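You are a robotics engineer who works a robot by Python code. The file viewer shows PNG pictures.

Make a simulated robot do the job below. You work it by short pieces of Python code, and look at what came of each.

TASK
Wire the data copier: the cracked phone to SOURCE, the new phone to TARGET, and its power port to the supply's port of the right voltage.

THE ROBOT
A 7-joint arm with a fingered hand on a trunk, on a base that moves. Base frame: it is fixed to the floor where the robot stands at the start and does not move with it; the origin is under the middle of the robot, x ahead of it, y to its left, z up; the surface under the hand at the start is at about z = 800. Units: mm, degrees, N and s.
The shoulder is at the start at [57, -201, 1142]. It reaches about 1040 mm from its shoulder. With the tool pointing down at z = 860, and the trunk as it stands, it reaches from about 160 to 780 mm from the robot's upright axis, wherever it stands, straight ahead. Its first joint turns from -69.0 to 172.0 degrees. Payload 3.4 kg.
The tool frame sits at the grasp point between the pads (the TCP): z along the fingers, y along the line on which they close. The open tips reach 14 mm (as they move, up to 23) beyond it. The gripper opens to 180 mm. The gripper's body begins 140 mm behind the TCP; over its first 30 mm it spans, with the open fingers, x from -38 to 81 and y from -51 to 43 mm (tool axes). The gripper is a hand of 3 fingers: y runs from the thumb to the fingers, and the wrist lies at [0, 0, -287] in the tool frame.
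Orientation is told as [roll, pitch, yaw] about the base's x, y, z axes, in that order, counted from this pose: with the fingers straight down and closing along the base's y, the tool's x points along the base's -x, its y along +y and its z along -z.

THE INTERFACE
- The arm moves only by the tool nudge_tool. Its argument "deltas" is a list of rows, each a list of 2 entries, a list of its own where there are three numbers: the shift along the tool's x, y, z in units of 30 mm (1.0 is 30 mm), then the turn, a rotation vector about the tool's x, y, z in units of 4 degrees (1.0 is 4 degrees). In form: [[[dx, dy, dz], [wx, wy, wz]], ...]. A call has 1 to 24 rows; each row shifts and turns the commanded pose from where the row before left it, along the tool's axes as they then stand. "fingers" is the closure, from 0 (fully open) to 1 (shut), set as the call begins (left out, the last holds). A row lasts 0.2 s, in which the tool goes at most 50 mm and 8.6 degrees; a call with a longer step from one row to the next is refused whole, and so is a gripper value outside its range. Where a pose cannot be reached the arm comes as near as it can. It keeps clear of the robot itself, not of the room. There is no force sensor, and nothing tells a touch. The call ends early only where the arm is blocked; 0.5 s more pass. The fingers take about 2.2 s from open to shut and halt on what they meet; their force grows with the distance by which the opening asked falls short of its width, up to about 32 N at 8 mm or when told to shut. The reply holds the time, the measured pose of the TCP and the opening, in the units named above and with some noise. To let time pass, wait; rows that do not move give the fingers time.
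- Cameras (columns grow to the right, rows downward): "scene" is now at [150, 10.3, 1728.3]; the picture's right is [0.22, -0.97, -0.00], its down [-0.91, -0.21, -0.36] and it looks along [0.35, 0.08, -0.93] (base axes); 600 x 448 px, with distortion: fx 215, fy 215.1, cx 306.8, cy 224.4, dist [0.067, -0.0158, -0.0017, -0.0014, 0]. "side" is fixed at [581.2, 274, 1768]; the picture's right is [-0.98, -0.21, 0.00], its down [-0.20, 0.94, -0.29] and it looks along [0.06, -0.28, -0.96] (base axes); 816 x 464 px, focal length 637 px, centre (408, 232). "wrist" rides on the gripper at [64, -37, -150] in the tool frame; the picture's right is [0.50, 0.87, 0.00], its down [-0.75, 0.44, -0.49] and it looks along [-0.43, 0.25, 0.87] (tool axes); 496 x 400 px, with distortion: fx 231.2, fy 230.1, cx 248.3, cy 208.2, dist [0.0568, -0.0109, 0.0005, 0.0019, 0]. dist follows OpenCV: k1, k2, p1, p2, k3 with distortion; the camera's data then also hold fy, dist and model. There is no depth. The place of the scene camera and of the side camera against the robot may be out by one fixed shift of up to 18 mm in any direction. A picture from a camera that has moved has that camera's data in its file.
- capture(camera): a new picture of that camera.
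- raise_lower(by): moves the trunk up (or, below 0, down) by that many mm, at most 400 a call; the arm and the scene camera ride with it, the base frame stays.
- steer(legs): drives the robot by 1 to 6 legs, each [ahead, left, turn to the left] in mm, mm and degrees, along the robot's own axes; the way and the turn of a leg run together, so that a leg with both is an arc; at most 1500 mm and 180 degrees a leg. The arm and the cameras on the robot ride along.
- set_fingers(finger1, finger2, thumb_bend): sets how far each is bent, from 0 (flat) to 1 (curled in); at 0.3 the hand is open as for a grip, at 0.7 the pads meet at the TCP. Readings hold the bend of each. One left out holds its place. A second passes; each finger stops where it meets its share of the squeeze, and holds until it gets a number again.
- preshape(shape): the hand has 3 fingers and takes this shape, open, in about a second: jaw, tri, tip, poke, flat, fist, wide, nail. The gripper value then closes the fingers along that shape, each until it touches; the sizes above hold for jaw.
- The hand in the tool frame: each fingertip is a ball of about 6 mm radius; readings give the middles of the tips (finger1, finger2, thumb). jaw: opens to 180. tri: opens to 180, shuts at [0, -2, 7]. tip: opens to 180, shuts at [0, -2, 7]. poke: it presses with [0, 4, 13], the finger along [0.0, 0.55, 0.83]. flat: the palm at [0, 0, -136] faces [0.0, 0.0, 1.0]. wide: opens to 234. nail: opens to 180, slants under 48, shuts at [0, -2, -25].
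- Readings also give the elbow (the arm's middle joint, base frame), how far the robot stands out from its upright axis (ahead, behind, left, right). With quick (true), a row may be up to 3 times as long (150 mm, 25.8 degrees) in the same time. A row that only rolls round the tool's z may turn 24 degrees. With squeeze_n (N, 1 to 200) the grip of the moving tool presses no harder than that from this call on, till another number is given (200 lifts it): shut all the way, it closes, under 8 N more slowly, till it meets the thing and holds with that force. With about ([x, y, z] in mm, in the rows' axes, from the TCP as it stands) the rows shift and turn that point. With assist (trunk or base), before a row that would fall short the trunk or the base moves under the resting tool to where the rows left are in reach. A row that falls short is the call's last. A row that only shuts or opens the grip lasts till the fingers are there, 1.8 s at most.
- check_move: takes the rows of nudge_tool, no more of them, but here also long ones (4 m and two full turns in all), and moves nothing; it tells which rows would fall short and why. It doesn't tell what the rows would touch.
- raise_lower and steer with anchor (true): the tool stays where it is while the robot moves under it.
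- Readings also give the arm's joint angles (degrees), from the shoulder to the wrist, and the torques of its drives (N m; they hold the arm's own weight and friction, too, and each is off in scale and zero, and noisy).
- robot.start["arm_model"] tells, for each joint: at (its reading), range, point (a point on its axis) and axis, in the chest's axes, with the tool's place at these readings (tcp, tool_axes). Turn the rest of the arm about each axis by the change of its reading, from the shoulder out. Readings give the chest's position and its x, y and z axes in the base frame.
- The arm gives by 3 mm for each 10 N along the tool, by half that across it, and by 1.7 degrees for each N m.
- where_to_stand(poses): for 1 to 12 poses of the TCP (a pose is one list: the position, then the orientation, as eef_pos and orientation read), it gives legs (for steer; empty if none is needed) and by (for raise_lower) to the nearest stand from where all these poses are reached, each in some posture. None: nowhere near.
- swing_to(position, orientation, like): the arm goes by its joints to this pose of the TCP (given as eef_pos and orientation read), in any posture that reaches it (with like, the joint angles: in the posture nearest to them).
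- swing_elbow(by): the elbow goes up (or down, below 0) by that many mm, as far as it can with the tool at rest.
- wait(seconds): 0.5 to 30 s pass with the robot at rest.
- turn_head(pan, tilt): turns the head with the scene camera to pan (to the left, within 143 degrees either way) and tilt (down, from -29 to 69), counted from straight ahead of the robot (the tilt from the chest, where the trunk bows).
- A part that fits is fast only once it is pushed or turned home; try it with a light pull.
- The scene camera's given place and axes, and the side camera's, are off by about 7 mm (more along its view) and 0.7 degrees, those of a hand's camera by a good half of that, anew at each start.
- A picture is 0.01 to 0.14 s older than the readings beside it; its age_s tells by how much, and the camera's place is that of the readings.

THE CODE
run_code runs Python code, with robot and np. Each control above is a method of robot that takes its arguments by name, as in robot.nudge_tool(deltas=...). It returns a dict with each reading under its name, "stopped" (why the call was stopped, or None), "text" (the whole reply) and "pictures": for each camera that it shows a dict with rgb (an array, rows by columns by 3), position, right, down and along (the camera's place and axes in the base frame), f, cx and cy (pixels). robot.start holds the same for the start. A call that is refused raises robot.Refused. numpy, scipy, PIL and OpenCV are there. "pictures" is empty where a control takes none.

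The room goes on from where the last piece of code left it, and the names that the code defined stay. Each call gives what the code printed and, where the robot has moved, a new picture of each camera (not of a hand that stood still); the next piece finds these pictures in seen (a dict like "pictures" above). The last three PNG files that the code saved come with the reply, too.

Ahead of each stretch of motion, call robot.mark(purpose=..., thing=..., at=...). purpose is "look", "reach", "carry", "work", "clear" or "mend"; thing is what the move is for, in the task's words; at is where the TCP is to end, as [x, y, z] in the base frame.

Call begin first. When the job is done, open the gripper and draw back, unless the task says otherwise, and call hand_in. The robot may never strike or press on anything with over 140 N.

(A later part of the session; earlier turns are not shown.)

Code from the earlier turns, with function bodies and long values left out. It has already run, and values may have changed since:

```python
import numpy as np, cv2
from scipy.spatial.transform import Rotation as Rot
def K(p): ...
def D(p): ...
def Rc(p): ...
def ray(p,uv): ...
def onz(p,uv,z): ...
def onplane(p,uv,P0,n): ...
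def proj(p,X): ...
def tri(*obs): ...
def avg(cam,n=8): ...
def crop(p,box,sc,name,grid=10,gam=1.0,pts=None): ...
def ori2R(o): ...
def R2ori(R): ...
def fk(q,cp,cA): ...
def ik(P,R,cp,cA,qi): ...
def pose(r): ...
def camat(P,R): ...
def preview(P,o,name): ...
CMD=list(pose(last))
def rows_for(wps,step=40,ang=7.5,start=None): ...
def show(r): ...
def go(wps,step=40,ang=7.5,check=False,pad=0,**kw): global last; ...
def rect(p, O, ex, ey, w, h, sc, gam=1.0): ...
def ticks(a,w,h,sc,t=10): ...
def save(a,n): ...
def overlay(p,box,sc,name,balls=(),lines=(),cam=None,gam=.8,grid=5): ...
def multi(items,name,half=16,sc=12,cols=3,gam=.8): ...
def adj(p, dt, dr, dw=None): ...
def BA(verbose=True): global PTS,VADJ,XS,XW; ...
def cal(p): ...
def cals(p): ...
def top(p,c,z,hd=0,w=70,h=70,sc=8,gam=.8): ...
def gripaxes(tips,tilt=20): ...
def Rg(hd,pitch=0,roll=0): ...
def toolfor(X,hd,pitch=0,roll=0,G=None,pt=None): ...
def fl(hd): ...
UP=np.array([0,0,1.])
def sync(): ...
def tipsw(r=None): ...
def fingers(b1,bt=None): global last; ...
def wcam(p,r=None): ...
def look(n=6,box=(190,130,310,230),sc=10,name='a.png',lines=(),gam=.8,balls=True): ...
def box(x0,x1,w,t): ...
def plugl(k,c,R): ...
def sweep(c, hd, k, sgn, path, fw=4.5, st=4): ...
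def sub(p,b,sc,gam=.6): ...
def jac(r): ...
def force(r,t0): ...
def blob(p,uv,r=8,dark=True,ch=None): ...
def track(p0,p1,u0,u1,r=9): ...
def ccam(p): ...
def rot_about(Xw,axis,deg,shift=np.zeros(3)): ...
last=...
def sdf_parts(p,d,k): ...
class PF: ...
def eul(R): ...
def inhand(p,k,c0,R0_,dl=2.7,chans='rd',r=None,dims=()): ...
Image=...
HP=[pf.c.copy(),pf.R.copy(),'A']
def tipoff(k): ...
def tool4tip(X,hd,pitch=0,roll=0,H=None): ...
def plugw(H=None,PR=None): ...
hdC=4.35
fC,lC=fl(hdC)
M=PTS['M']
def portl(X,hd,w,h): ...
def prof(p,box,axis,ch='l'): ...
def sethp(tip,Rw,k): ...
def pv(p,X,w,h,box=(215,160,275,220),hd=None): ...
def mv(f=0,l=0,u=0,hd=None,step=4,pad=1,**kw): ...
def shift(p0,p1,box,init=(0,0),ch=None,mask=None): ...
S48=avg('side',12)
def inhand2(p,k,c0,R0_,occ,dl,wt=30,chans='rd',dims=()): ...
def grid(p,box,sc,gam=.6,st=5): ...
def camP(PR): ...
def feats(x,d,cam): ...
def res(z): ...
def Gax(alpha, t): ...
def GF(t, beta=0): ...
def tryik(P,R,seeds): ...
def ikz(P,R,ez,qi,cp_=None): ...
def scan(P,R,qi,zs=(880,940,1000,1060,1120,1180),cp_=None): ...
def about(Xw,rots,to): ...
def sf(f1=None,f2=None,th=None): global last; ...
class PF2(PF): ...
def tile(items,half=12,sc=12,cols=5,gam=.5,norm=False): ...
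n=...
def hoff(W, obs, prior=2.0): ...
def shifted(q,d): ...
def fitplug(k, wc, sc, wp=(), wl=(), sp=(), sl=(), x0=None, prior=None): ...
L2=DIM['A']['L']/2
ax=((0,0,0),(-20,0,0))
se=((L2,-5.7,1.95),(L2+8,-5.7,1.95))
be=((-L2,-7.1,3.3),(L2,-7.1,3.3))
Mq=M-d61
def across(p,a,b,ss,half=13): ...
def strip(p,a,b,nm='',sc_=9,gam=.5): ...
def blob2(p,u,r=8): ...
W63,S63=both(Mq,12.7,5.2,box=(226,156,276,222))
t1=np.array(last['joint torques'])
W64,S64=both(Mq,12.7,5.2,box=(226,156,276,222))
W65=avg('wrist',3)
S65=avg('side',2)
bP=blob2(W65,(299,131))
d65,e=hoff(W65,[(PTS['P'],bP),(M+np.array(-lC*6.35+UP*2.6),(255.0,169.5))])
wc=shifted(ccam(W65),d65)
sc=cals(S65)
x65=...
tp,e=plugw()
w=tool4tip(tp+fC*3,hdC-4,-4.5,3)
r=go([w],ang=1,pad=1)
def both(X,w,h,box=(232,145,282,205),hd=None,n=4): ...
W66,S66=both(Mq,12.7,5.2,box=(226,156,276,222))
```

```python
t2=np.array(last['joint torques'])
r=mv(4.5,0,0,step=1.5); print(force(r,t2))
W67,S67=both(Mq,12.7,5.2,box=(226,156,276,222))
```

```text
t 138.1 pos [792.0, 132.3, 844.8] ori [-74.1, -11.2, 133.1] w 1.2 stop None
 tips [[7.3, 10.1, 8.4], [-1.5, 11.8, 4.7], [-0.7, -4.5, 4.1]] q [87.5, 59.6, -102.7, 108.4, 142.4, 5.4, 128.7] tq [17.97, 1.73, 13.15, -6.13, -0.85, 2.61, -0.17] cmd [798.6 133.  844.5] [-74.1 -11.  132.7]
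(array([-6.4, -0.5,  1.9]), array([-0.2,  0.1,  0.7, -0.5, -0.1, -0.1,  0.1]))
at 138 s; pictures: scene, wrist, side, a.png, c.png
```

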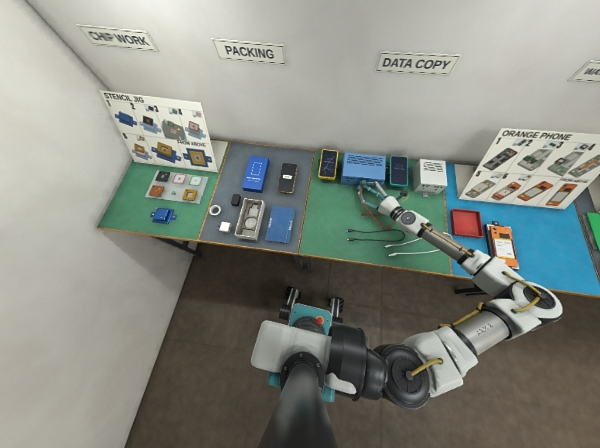

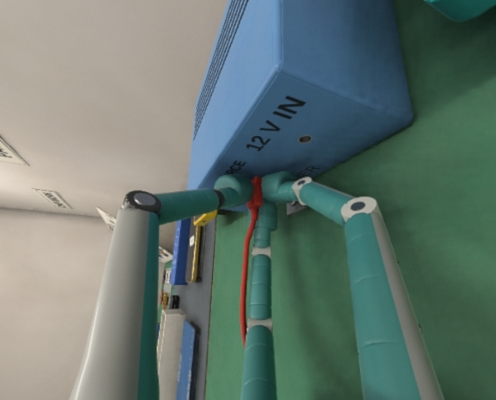

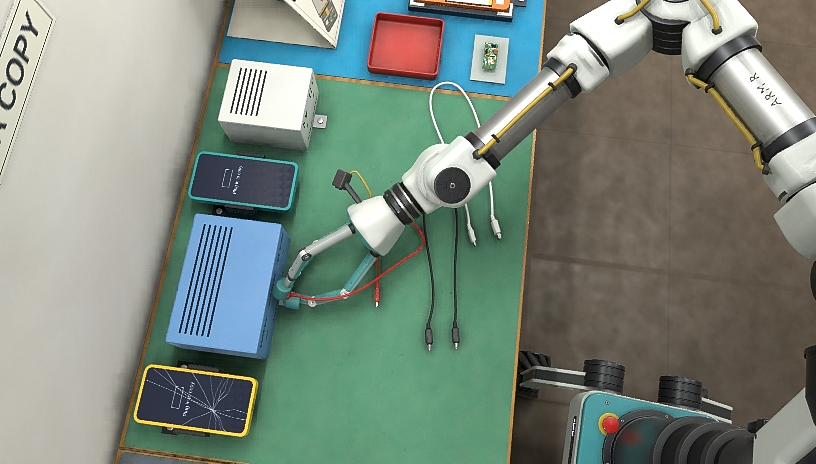

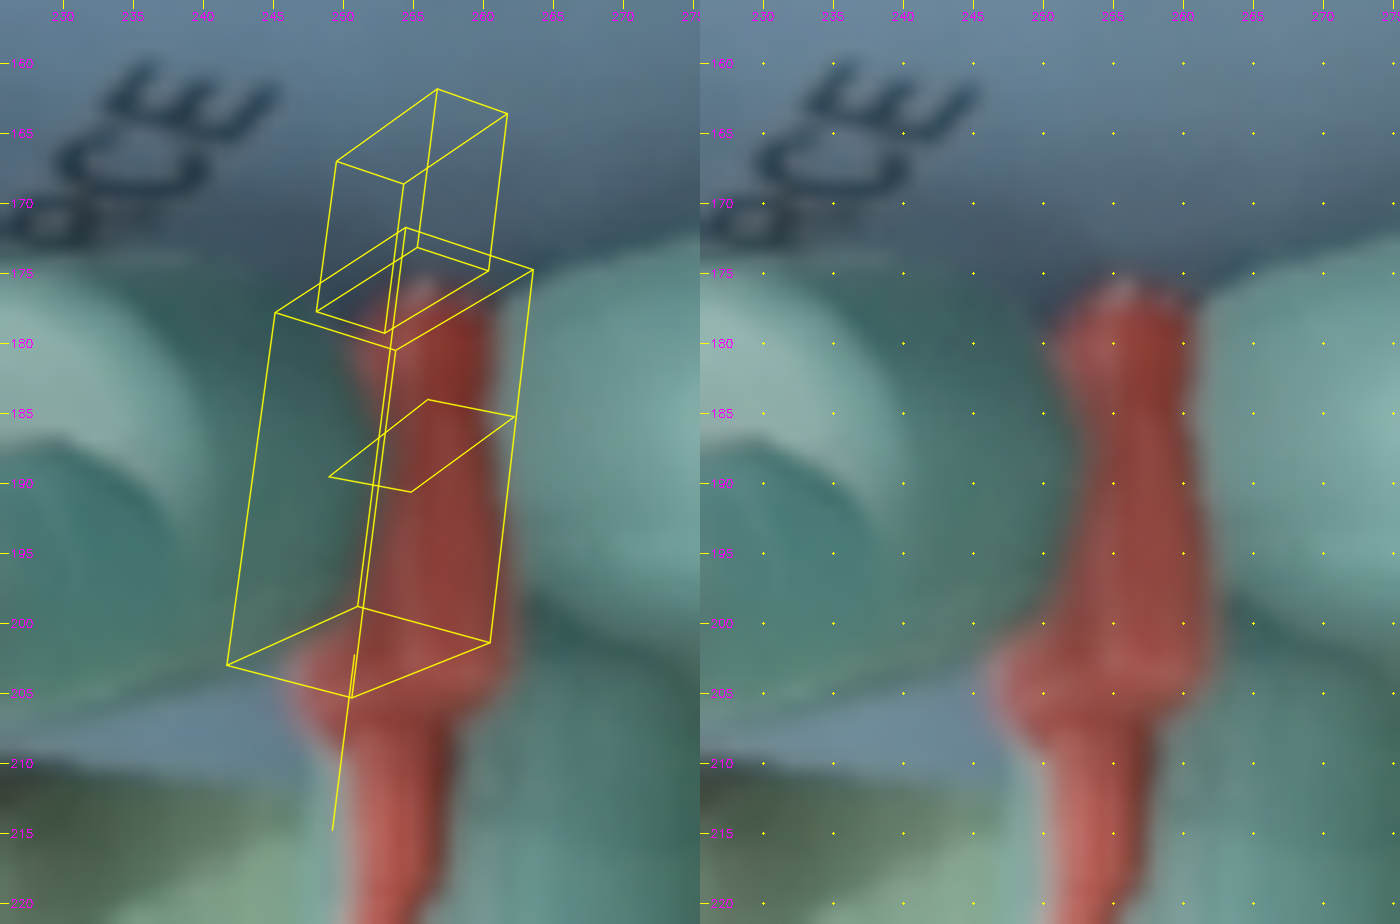

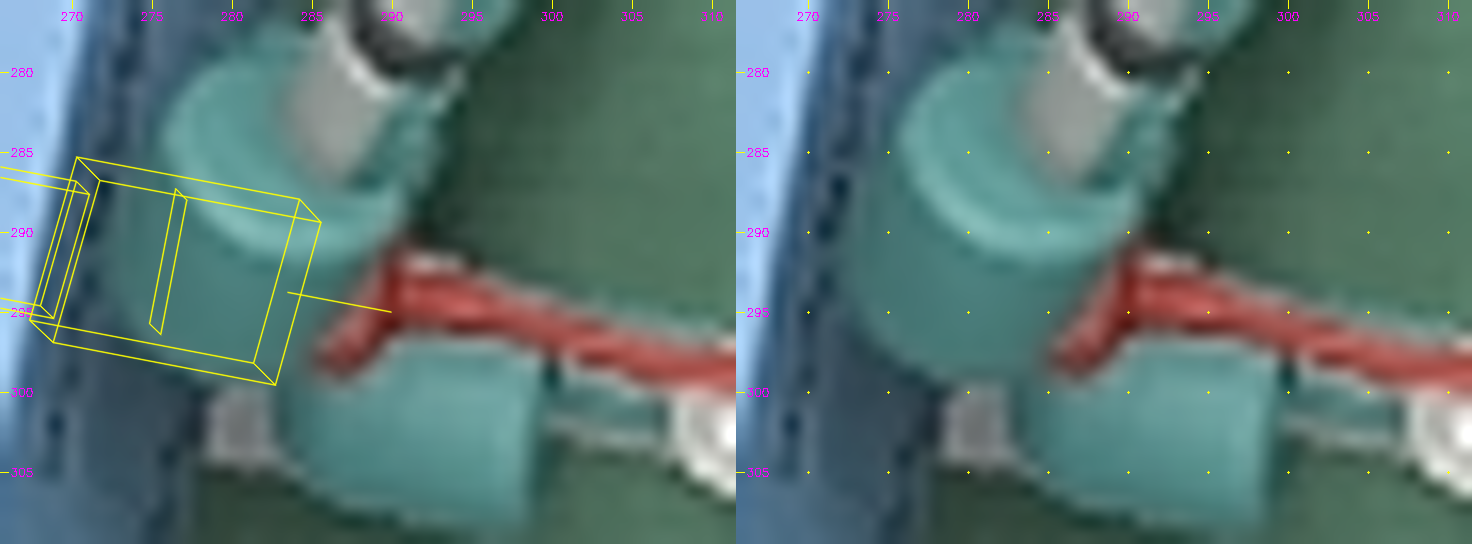

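```python
r=mv(3.5,0,0,step=1.8); print(force(r,t2))
W68,S68=both(Mq,12.7,5.2,box=(226,156,276,222))
save(np.hstack([grid(p,(240,164,270,192),16,.5) for p in(W66,W67,W68)]),'b.png')
for p in (W66,W67,W68): prof(p,(255,170,257,181),'v','l'); prof(p,(255,170,257,181),'v','d')
print(shift(S66,S67,(286,292,296,299)),shift(S67,S68,(286,292,296,299)))
```

```text
t 138.8 pos [792.7, 132.4, 844.8] ori [-74.0, -11.2, 133.2] w 1.1 stop None
 tips [[7.3, 10.1, 8.4], [-0.9, 11.4, 4.0], [0.8, -2.7, 3.0]] q [87.4, 59.4, -102.5, 108.1, 142.4, 5.0, 128.8] tq [18.46, 1.48, 13.55, -7.79, -0.92, 3.18, -0.19] cmd [802.1 133.3 844.5] [-74.1 -11.  132.7]
(array([-10.9,  -1.4,   3.5]), array([ 0. ,  0. ,  0.8, -0.6, -0.1, -0.2,  0.1]))
v l 170:40 171:38 172:36 173:34 174:43 175:63 176:62 177:52 178:48 179:50 180:48
v d 170:-13 171:-12 172:-10 173:-7 174:-2 175:9 176:28 177:49 178:61 179:65 180:64
v l 170:49 171:47 172:46 173:43 174:38 175:39 176:53 177:56 178:50 179:49 180:50
v d 170:-16 171:-16 172:-16 173:-14 174:-9 175:0 176:18 177:40 178:58 179:67 180:67
v l 170:48 171:46 172:44 173:42 174:39 175:35 176:33 177:47 178:68 179:50 180:45
v d 170:-17 171:-16 172:-15 173:-14 174:-12 175:-9 176:-2 177:12 178:31 179:48 180:58
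(array([0.  , 0.  , 0.95]), np.float64(20.2)) (array([-0.03,  0.01,  0.99]), np.float64(9.5))
at 139 s; pictures: scene, wrist, side, a.png, c.png, b.png
```

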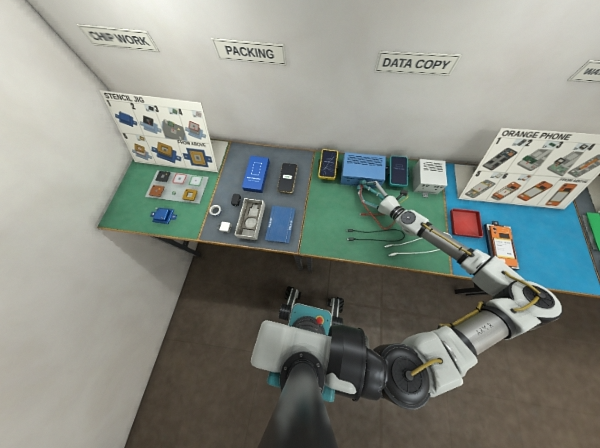

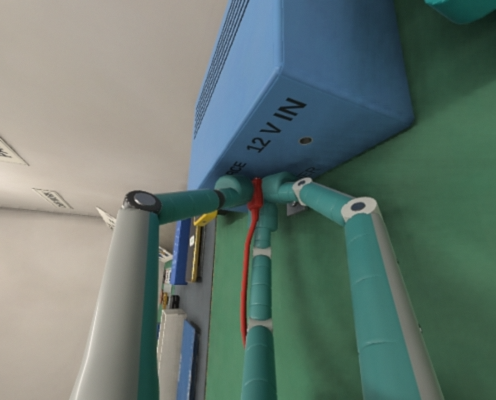

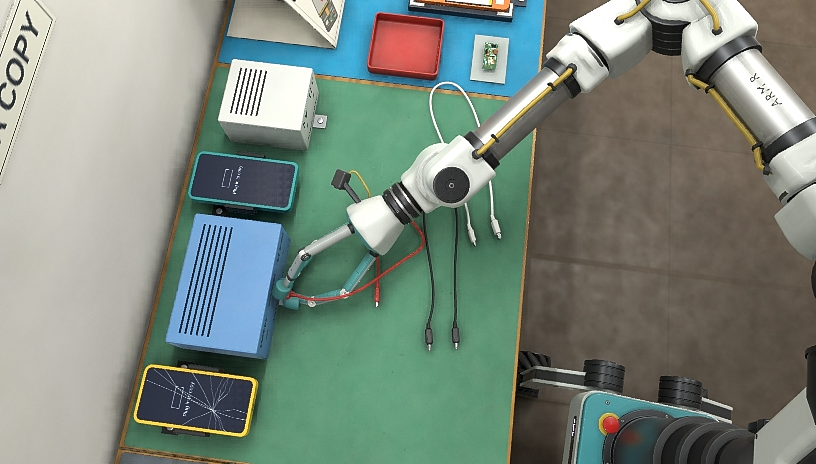

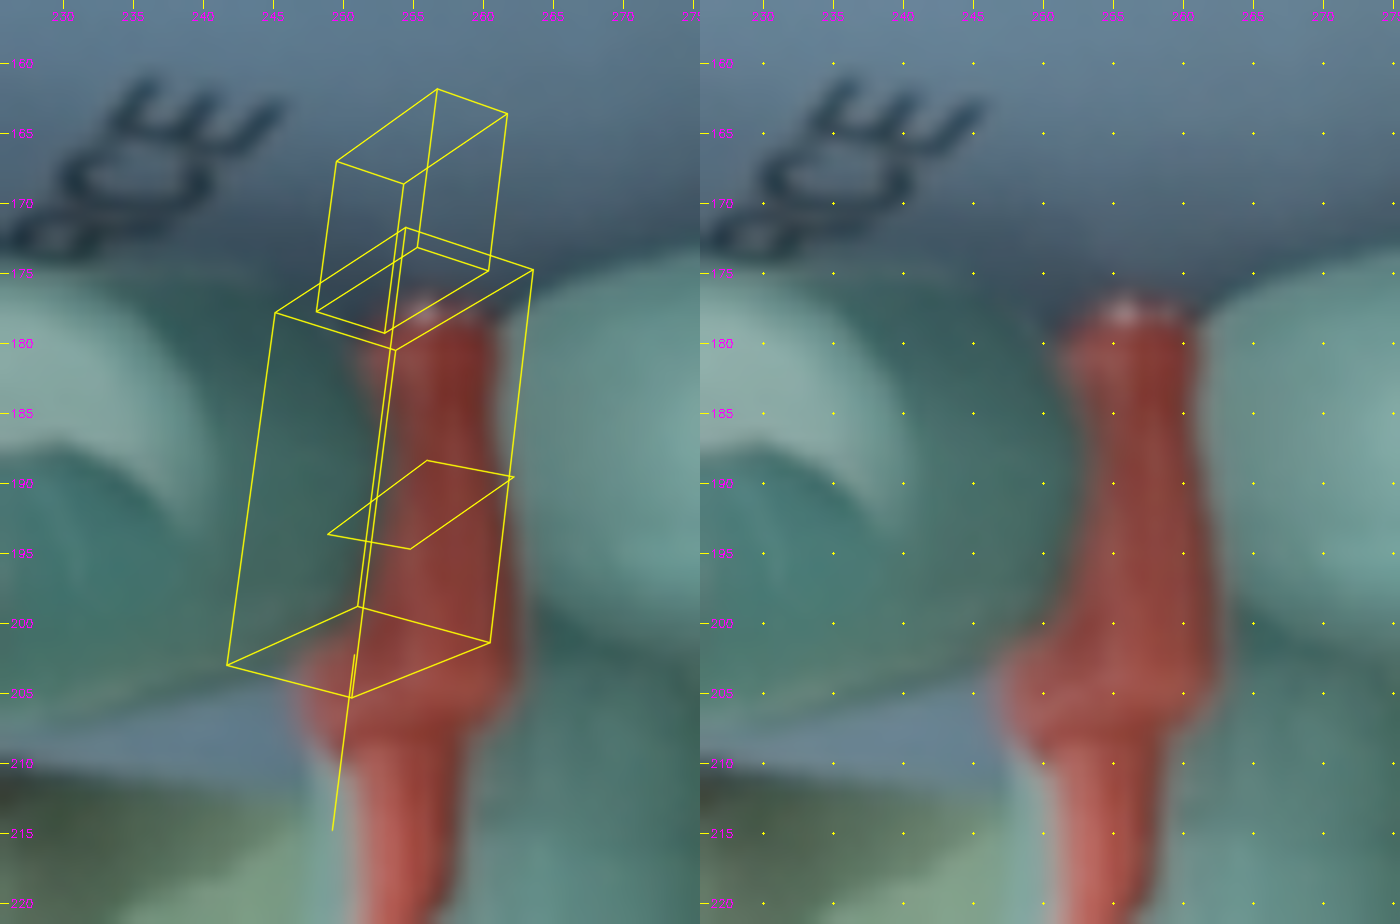

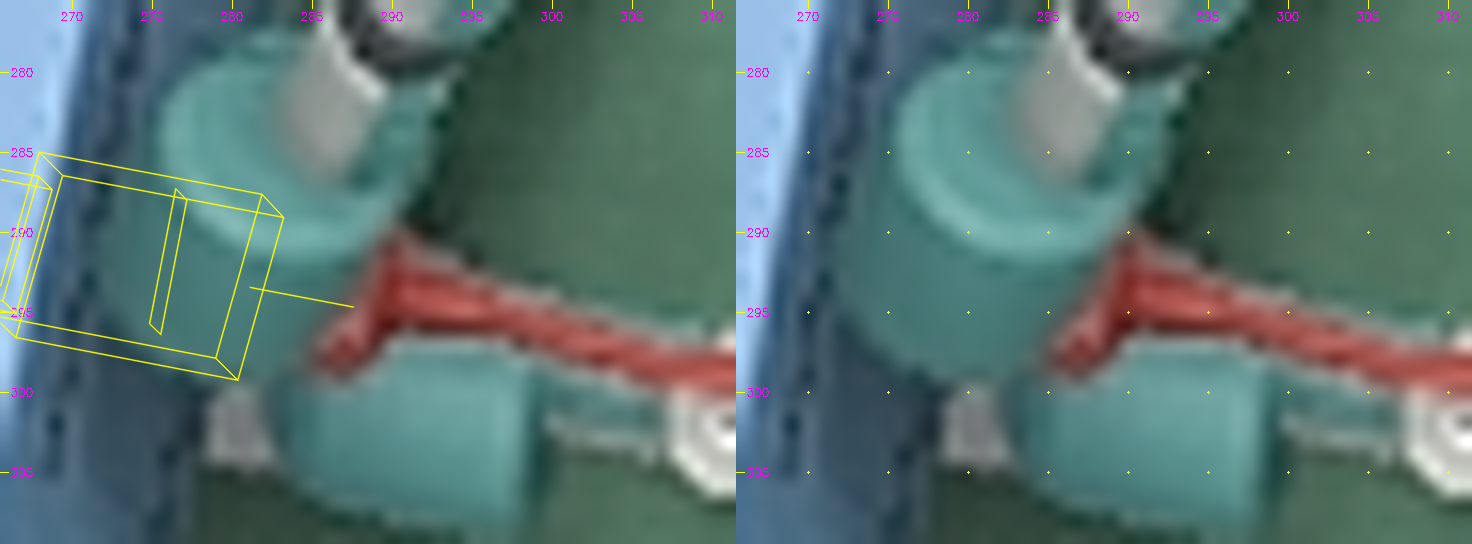

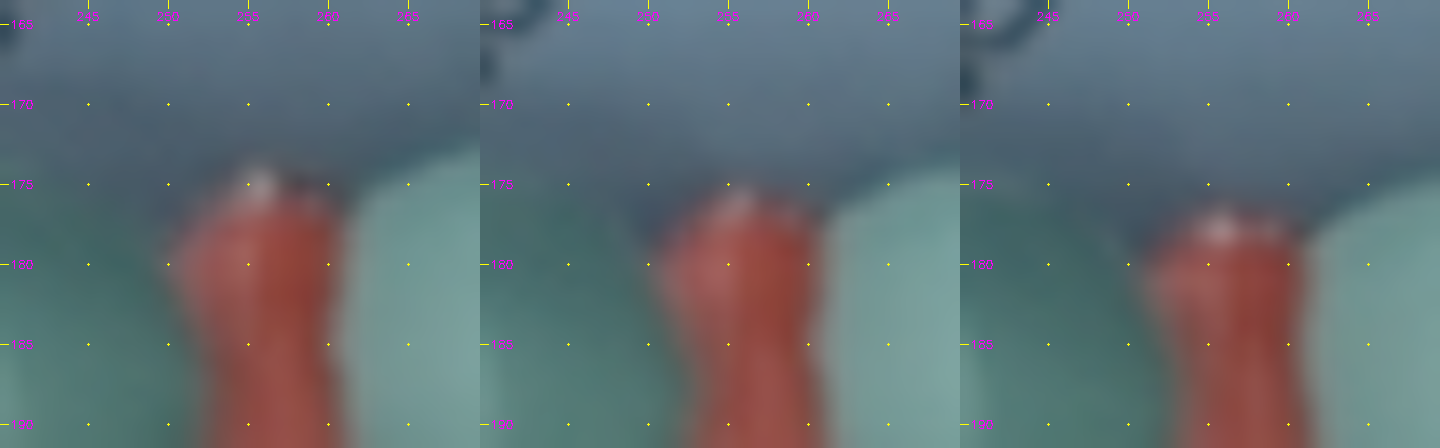

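```python
robot.mark(purpose='clear',thing='red cable, plug in SOURCE',at=list(map(float,CMD[0]-CMD[1][:,2]*45)))
r=mv(-10.5,0,0,step=3.6,pad=0); print(force(r,t2))
r=mv(0,0,-5,step=2,pad=1,squeeze_n=1.5); print(force(r,t2))
sf(.69,.69,.62)
W69,S69=both(Mq,12.7,5.2,box=(222,150,276,216))
```

```text
t 139.8 pos [791.0, 133.1, 844.3] ori [-74.3, -11.1, 132.9] w 1.3 stop None
 tips [[7.5, 10.0, 7.7], [-0.9, 11.4, 4.0], [0.2, -3.9, 3.6]] q [87.8, 59.9, -103.1, 109.1, 142.8, 6.1, 128.3] tq [16.32, 2.81, 10.89, -1.26, -0.35, 1.01, -0.27] cmd [791.6 132.5 844.5] [-74.1 -11.  132.7]
(array([ 7.2,  3.1, -2.1]), array([-0.5,  0. , -0.2,  0.2, -0. ,  0.1,  0. ]))
t 140.6 pos [791.1, 132.0, 842.8] ori [-74.4, -10.9, 132.9] w 1.9 stop None
 tips [[7.8, 9.1, 8.3], [-0.2, 12.3, 3.8], [-0.9, -5.3, 4.2]] q [86.6, 60.0, -102.1, 108.9, 142.0, 6.0, 128.4] tq [13.74, 2.26, 8.87, -2.6, -0.27, 0.49, -0.18] cmd [791.6 132.5 839.5] [-74.1 -11.  132.7]
(array([4.8, 1.7, 3.3]), array([-0.2,  0.1,  0.4, -0.2, -0.1, -0.1,  0.1]))
bend [0.68, 0.69, 0.65] tips [[9.0, 7.9, 8.4], [-3.6, 9.4, 6.9], [-0.4, -15.9, 5.6]] pos [791.1, 132.3, 839.0] [-74.0, -11.1, 132.7] None
at 143 s; pictures: scene, wrist, side, a.png, c.png
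```

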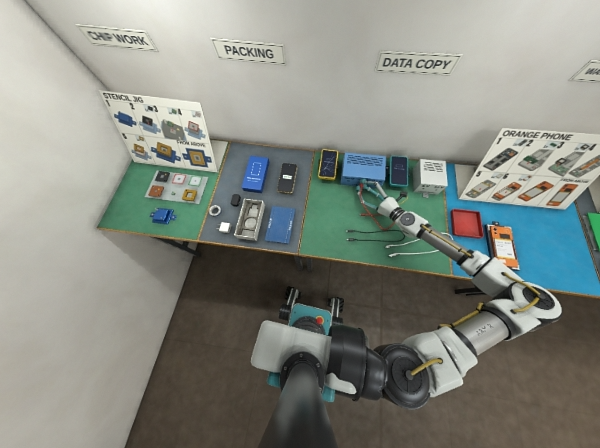

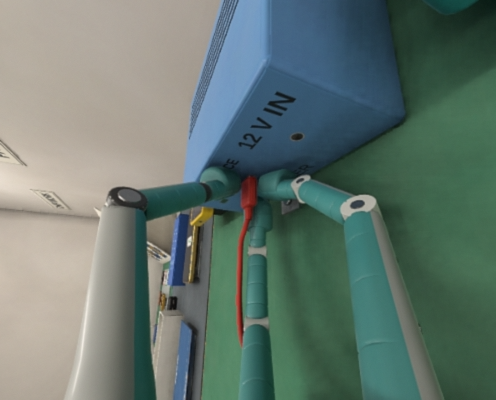

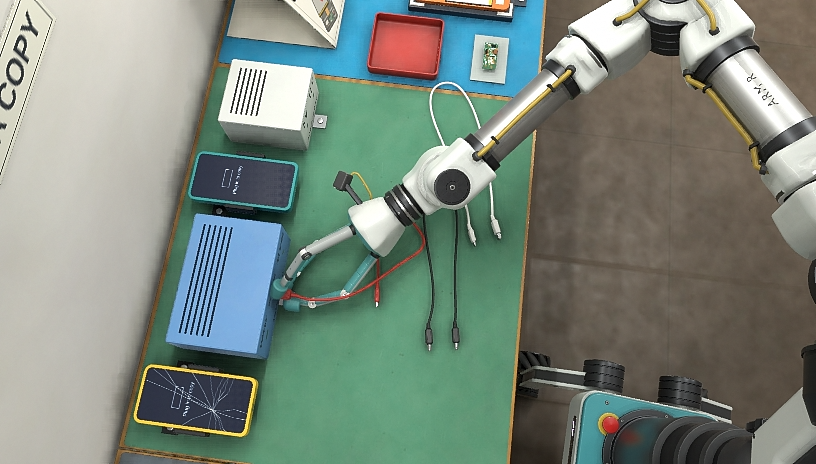

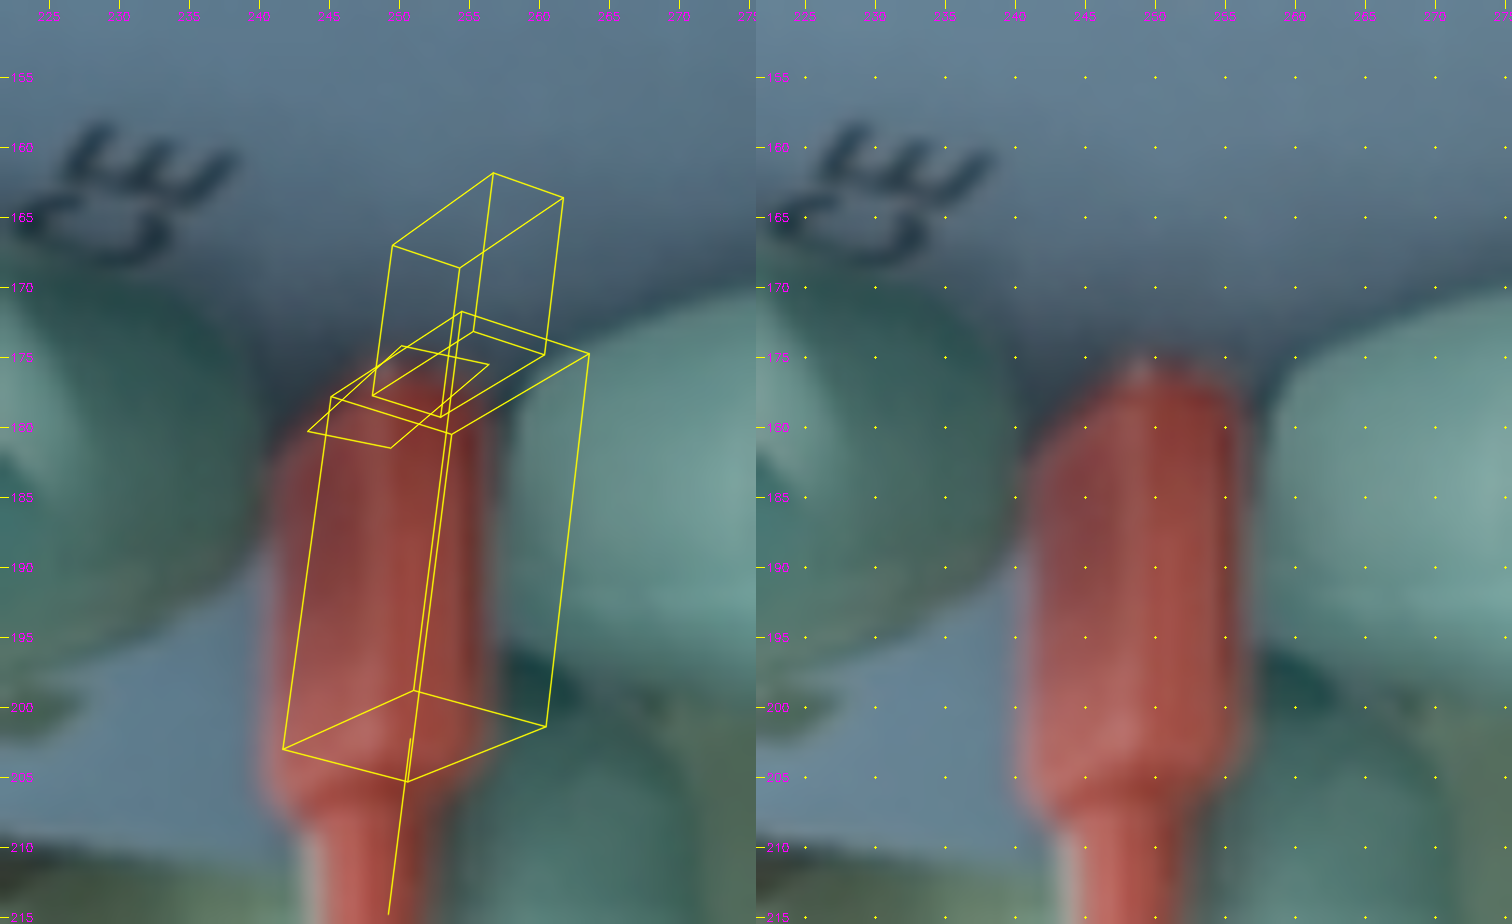

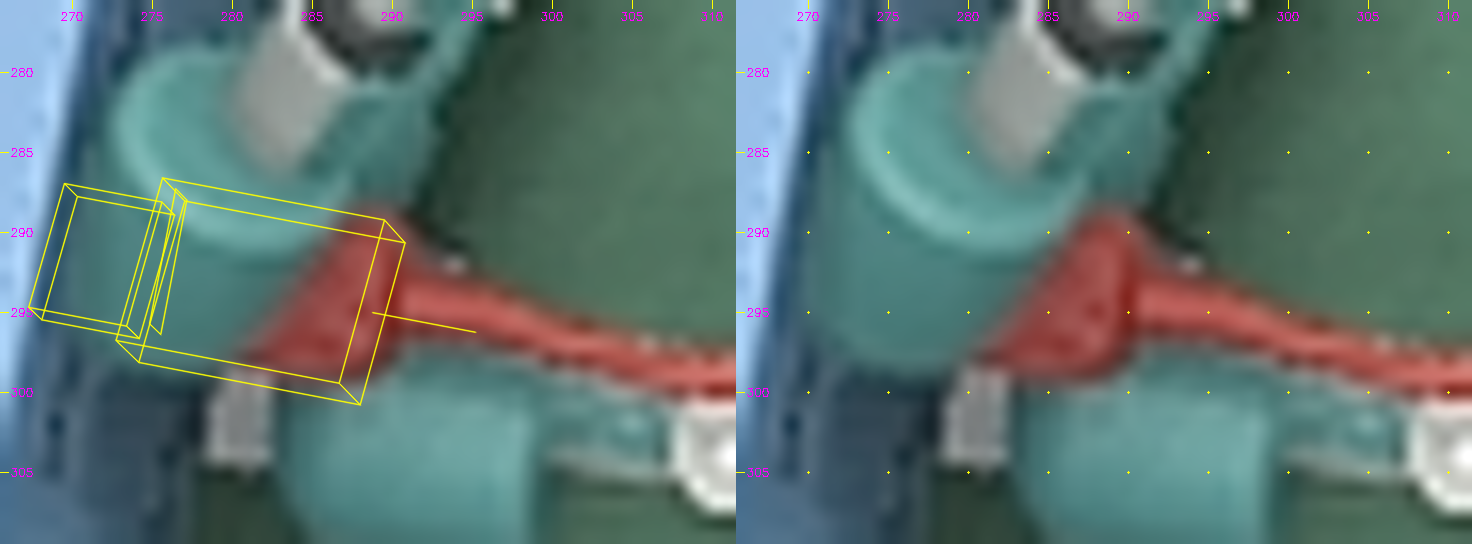

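```python
s=cals(S48)
a=onz(s,(377.3,300.3),812.5); b=onz(s,(375.3,287.3),812.5); tpC=onz(s,(378,305.8),810.5); print(a,b,tpC,np.degrees(np.arctan2(*(a-b)[1::-1])),np.degrees(np.arctan2(*(tpC-b)[1::-1])))
cC=(a+b)/2; hdc=np.degrees(np.arctan2(*(tpC-b)[1::-1])); f_,l_=fl(hdc)
PJ=np.array([0,-7.,7.])
Xg=np.array([cC[0],cC[1],810.5])-f_*2
wpre=toolfor(Xg+UP*42-f_*4-l_*3,hdc,G=GF(28),pt=PJ)
P,R=CMD
w1=(P-fC*10-lC*20-UP*.5,R,8); w2=(P-fC*22-lC*40+UP*6,R,14)
Rm=R@Rot.from_rotvec(Rot.from_matrix(R.T@wpre[1]).as_rotvec()*.45).as_matrix()
w3=(np.array([725,78,880.]),Rm)
go([w1,w2,w3,wpre],step=30,ang=7.5,check=True)
r=go([w1,w2,w3],step=30,ang=7.5,squeeze_n=20) if False else None
n=len(rows_for([w1,w2,w3,wpre],30,7.5)[0]); print(n)
```

```text
[660.38 111.36 812.5 ] [667.73  92.48 812.5 ] [657.67 119.   810.5 ] 111.27594215936261 110.77237892503994
Traceback (most recent call last):
  File "code119", line 11, in <module>
    go([w1,w2,w3,wpre],step=30,ang=7.5,check=True)
    ~~^^^^^^^^^^^^^^^^^^^^^^^^^^^^^^^^^^^^^^^^^^^^
  File "code10", line 21, in go
    if check: print(len(rows),robot.check_move(deltas=rows)['text']); return
                              ~~~~~~~~~~~~~~~~^^^^^^^^^^^^^
Refused: the rows must be a list of 1 to 24 entries
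at 143 s; pictures: none, as the robot has not moved
```

```python
w1=(P-fC*10-lC*20-UP*.5,R,12); w2=(P-fC*22-lC*40+UP*6,R@Rot.from_rotvec(Rot.from_matrix(R.T@wpre[1]).as_rotvec()*.05).as_matrix(),30)
wps=[w1,w2,w3,wpre]
n=len(rows_for(wps,30,8.3)[0]); print(n)
go(wps,step=30,ang=8.3,check=True)
robot.mark(purpose='reach',thing='red cable, phone plug',at=list(map(float,toolfor(Xg,hdc,G=GF(28),pt=PJ)[0])))
r=go(wps,step=30,ang=8.3,squeeze_n=22); t0=np.array(r['joint torques']); print(r['elbow'],r['bend'])
W70=avg('wrist',6); S70=avg('side',6); q=ccam(W70)
overlay(W70,(180,120,320,260),7,'a.png',[(t,6) for t in CMD[0]+np.array(r['fingertips'])@CMD[1].T],plugl('C',np.r_[cC[:2],807],Rg(hdc,0,90)),cam=q)
crop(S70,(262,275,312,315),16,'c.png',gam=.8,grid=5)
```

```text
22
22 every row is in reach
fingertips at the last pose, as now bent (base frame): [[681.0, 111.0, 856.0], [686.0, 100.0, 851.0], [661.0, 94.0, 853.0]]
t 148.2 pos [676.2, 96.3, 859.6] ori [0.2, 28.1, -68.9] w 18.9 stop None
 tips [[9.0, 7.9, 8.4], [-7.9, 3.9, 6.3], [-0.1, -24.8, 8.2]] q [75.8, 46.0, -59.8, 97.8, 101.9, -92.9, 29.2] tq [20.78, 2.62, 11.29, 1.96, -0.31, 0.18, -0.3] cmd [676.7  96.8 858.7] [  0.   28.  -69.2]
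[411.5, -214.3, 1052.3] [0.67, 0.69, 0.62]
at 148 s; pictures: scene, wrist, side, a.png, c.png
```

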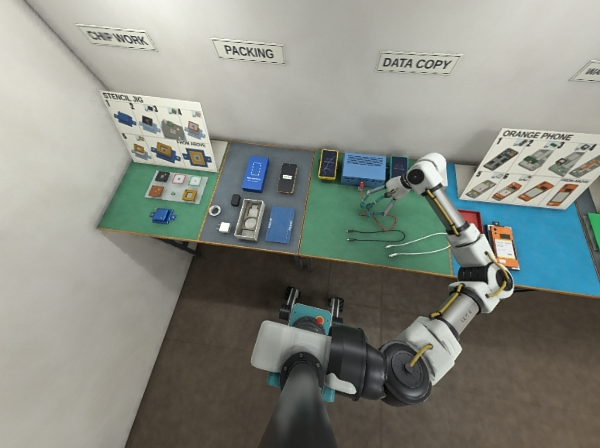

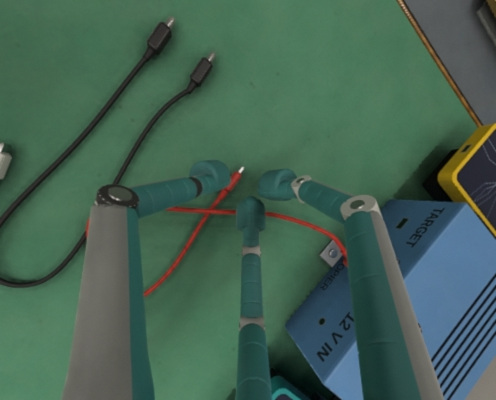

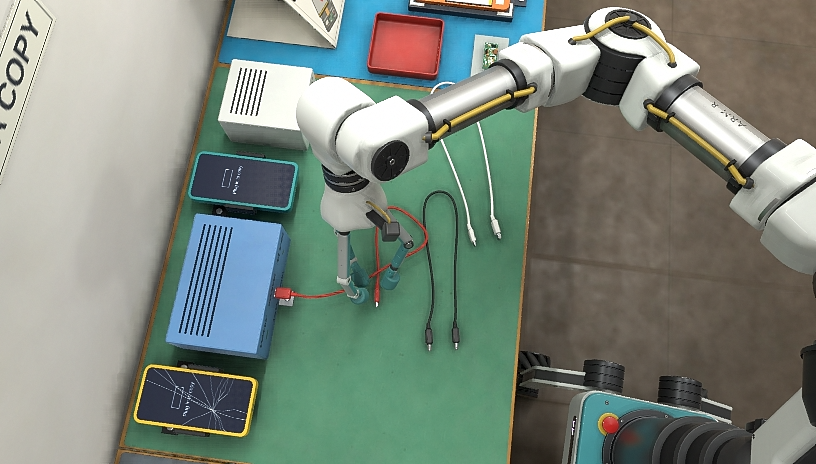

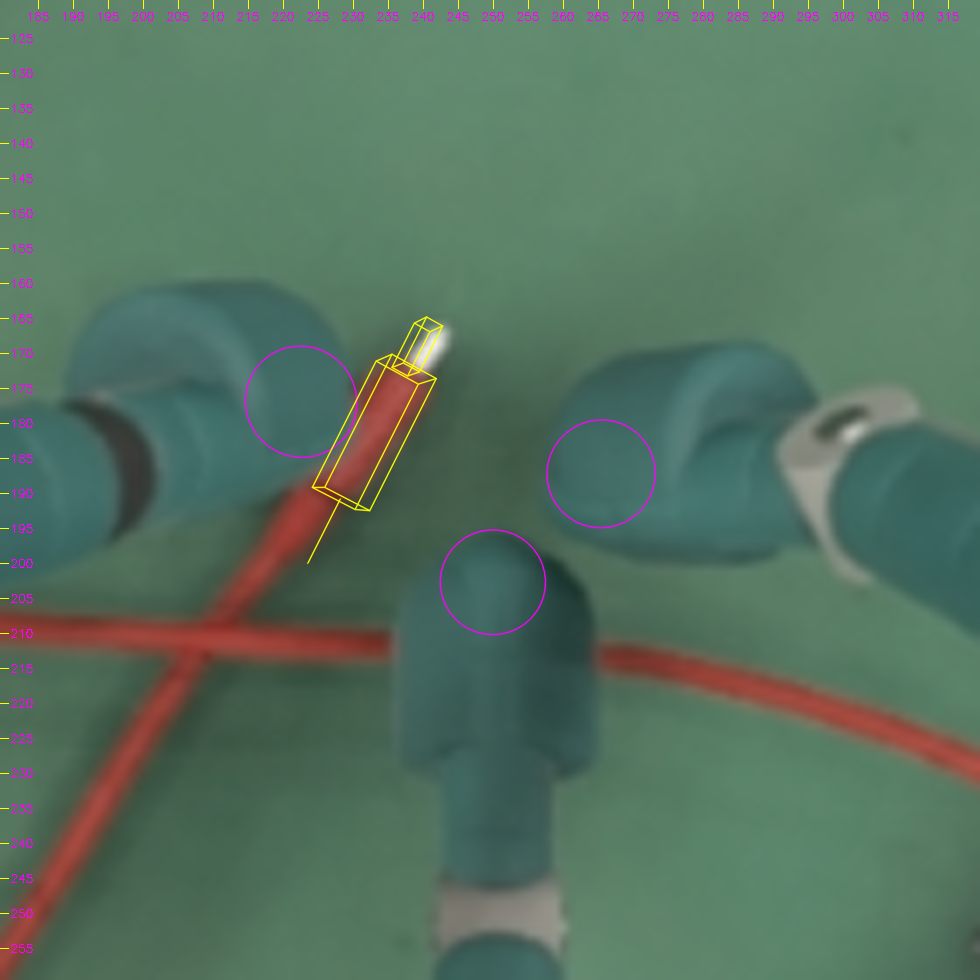

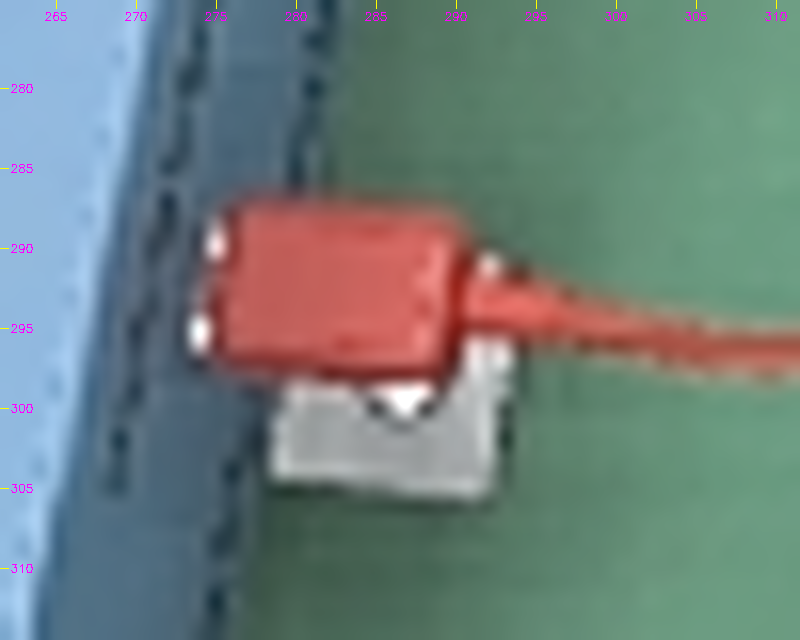

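```python
save(grid(W70,(205,158,255,215),14,.7),'b.png')
pf=PF2(W70,q,'C',np.r_[cC[:2],807],Rg(105,0,-90),occ=[(np.array([216.,175.]),15)],chans='rd')
pf.fit(lambda c,R:np.array([(c[2]-807)*30,eul(R)[1]*3,(eul(R)[2]+90)*.5])); pf.show('a.png'); print(pf.c,eul(pf.R),pf.rms)
overlay(S70,(355,262,400,312),14,'c.png',[],plugl('C',pf.c,pf.R),cam=cals(S70))
```

```text
[663.3  101.07 807.01] [102.75  -0.46 -85.99] 13.469413072134115
at 148 s; pictures: b.png, a.png, c.png
```

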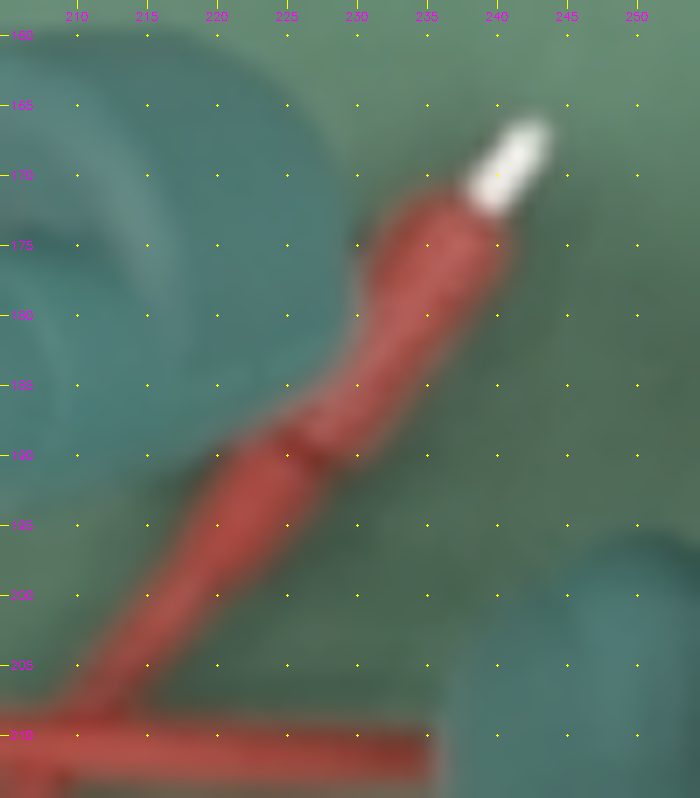

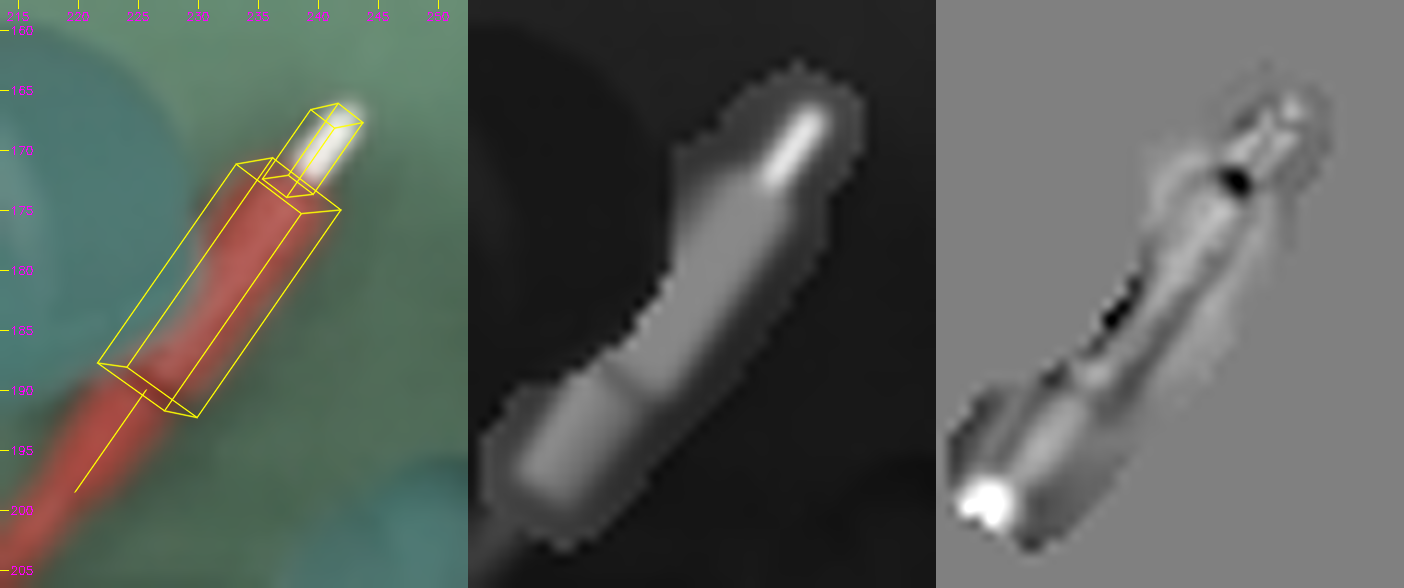

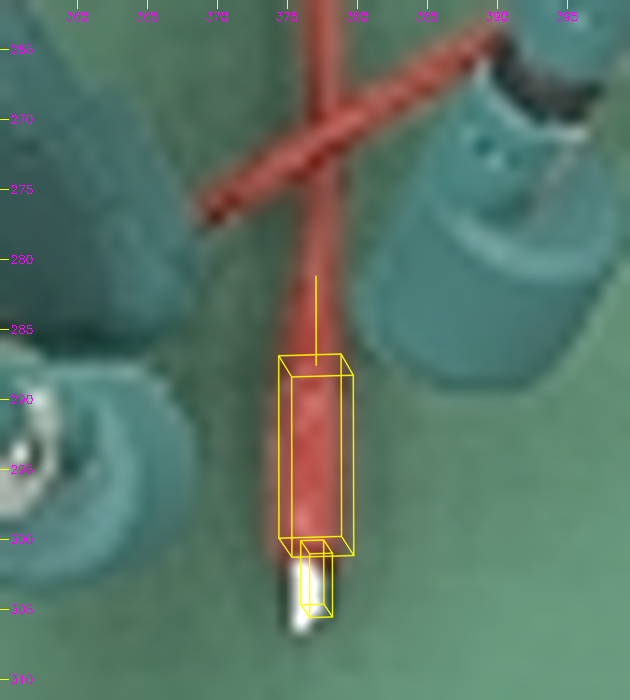

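```python
cC=pf.c.copy(); hdc=102.7; f_,l_=fl(hdc)
sf(.695,.695,.62)
Xg=np.array([cC[0],cC[1],810.8])-f_*2.3
wg=toolfor(Xg,hdc,G=GF(28),pt=np.array([0,-6.6,7.]))
r=go([(wg[0]-l_*2.5+UP*14,wg[1],12),(wg[0]-l_*2+UP*2,wg[1],6),(wg[0],wg[1],3)],pad=1); print(force(r,t0),tipsw())
W71=avg('wrist',4); q=ccam(W71)
overlay(W71,(205,145,285,225),12,'a.png',[(t,6) for t in CMD[0]+np.array(r['fingertips'])@CMD[1].T],plugl('C',cC,Rg(hdc,0,90)),cam=q)
```

```text
bend [0.69, 0.69, 0.62] tips [[8.4, 3.8, 7.8], [-7.9, 3.9, 6.3], [-0.1, -24.8, 8.2]] pos [676.4, 96.5, 859.6] [0.0, 28.0, -69.0] None
t 151.3 pos [671.6, 96.5, 817.3] ori [-0.2, 28.1, -77.1] w 14.9 stop None
 tips [[8.4, 3.8, 7.8], [-7.0, 5.3, 6.9], [-0.1, -24.8, 8.2]] q [70.7, 48.9, -60.4, 102.0, 97.7, -85.9, 35.7] tq [18.82, 4.38, 11.58, 2.58, -0.38, 0.24, -0.26] cmd [671.   97.1 817. ] [ -0.   28.  -77.3]
(array([-0.1,  0.1,  0.1]), array([-1.9,  1.7,  0.3,  0.7, -0. ,  0.1,  0. ])) [[672.8  108.15 814.36]
 [677.39  94.84 807.9 ]
 [646.56  94.6  810.1 ]]
at 151 s; pictures: scene, wrist, side, a.png
```

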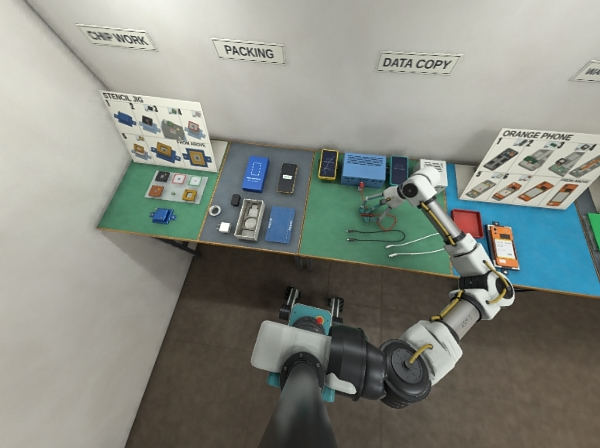

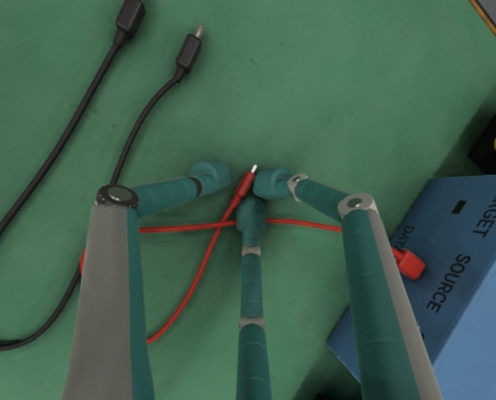

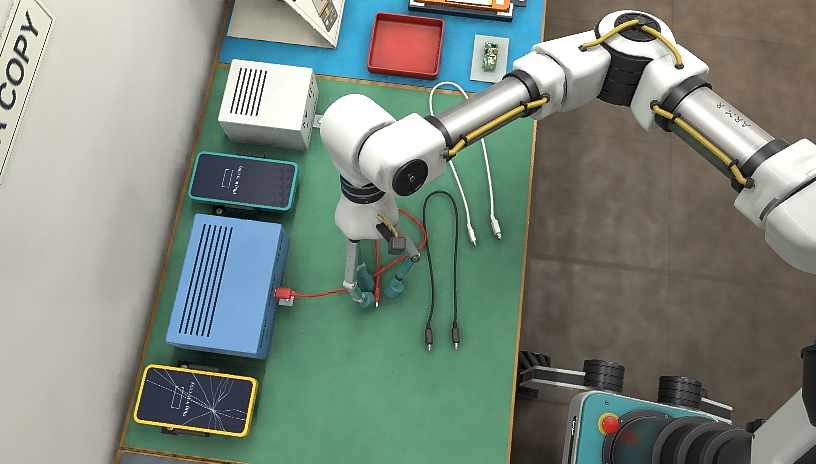

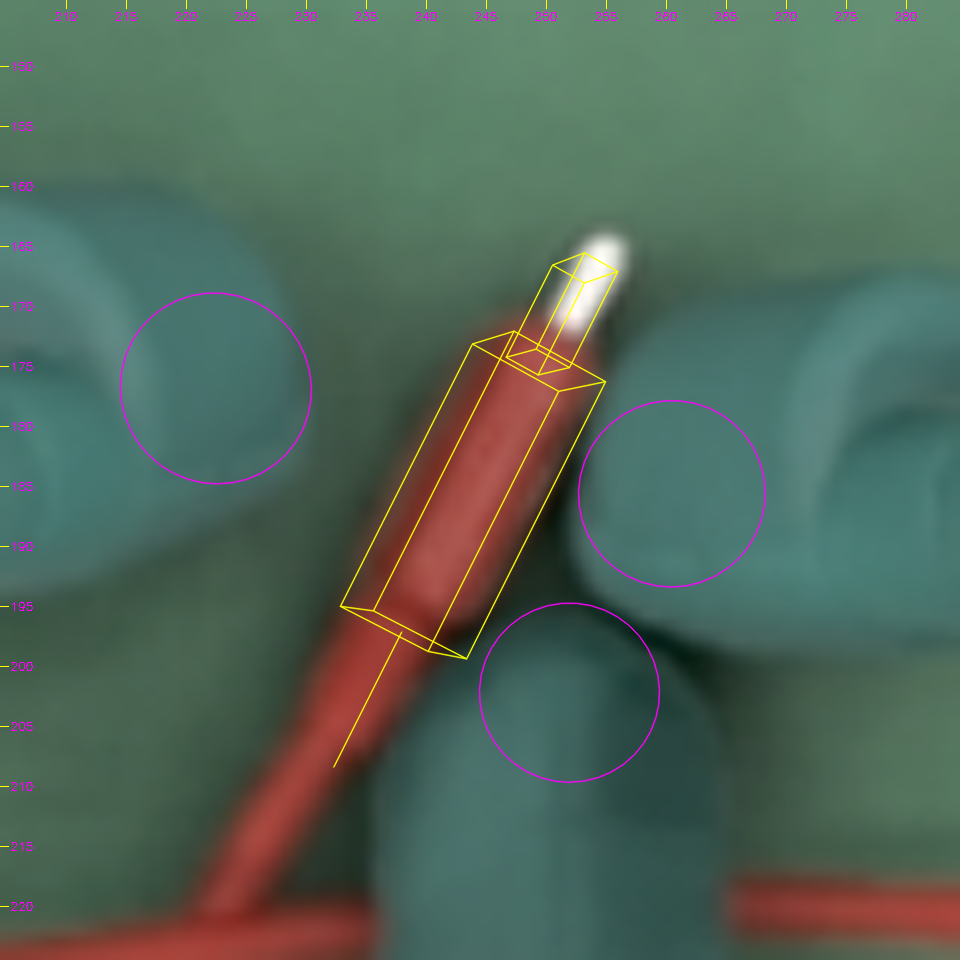

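```python
go([(CMD[0]+f_*1.3+l_*.3,CMD[1])])
r=sf(.705,.705,.76); print(force(r,t0),r['grip_width'])
W72=avg('wrist',4); q=ccam(W72)
overlay(W72,(215,150,285,225),12,'a.png',[(t,6) for t in CMD[0]+np.array(r['fingertips'])@CMD[1].T],plugl('C',cC,Rg(hdc,0,90)),cam=q)
save(np.hstack([grid(p,(226,156,276,222),14,.55) for p in(W71,W72)]),'b.png')
```

```text
t 152.1 pos [670.6, 98.1, 816.8] ori [-0.3, 28.1, -77.1] w 14.9 stop None
 tips [[8.4, 3.8, 7.8], [-7.0, 5.3, 6.9], [-0.1, -24.8, 8.2]] q [71.2, 49.1, -61.5, 102.1, 98.0, -85.2, 35.7] tq [19.38, 3.44, 11.35, 1.86, -0.26, 0.26, -0.3] cmd [670.4  98.3 817. ] [ -0.   28.  -77.3]
bend [0.69, 0.69, 0.67] tips [[5.1, 6.1, 7.8], [-6.2, 6.1, 7.6], [0.4, -8.2, 4.4]] pos [670.6, 98.2, 817.0] [-0.3, 28.1, -77.1] None
(array([-0.1,  0.2,  0.6]), array([-1.9,  1.8,  0.3,  0.7, -0. ,  0.1,  0.1])) 0.8
at 153 s; pictures: scene, wrist, side, a.png, b.png
```

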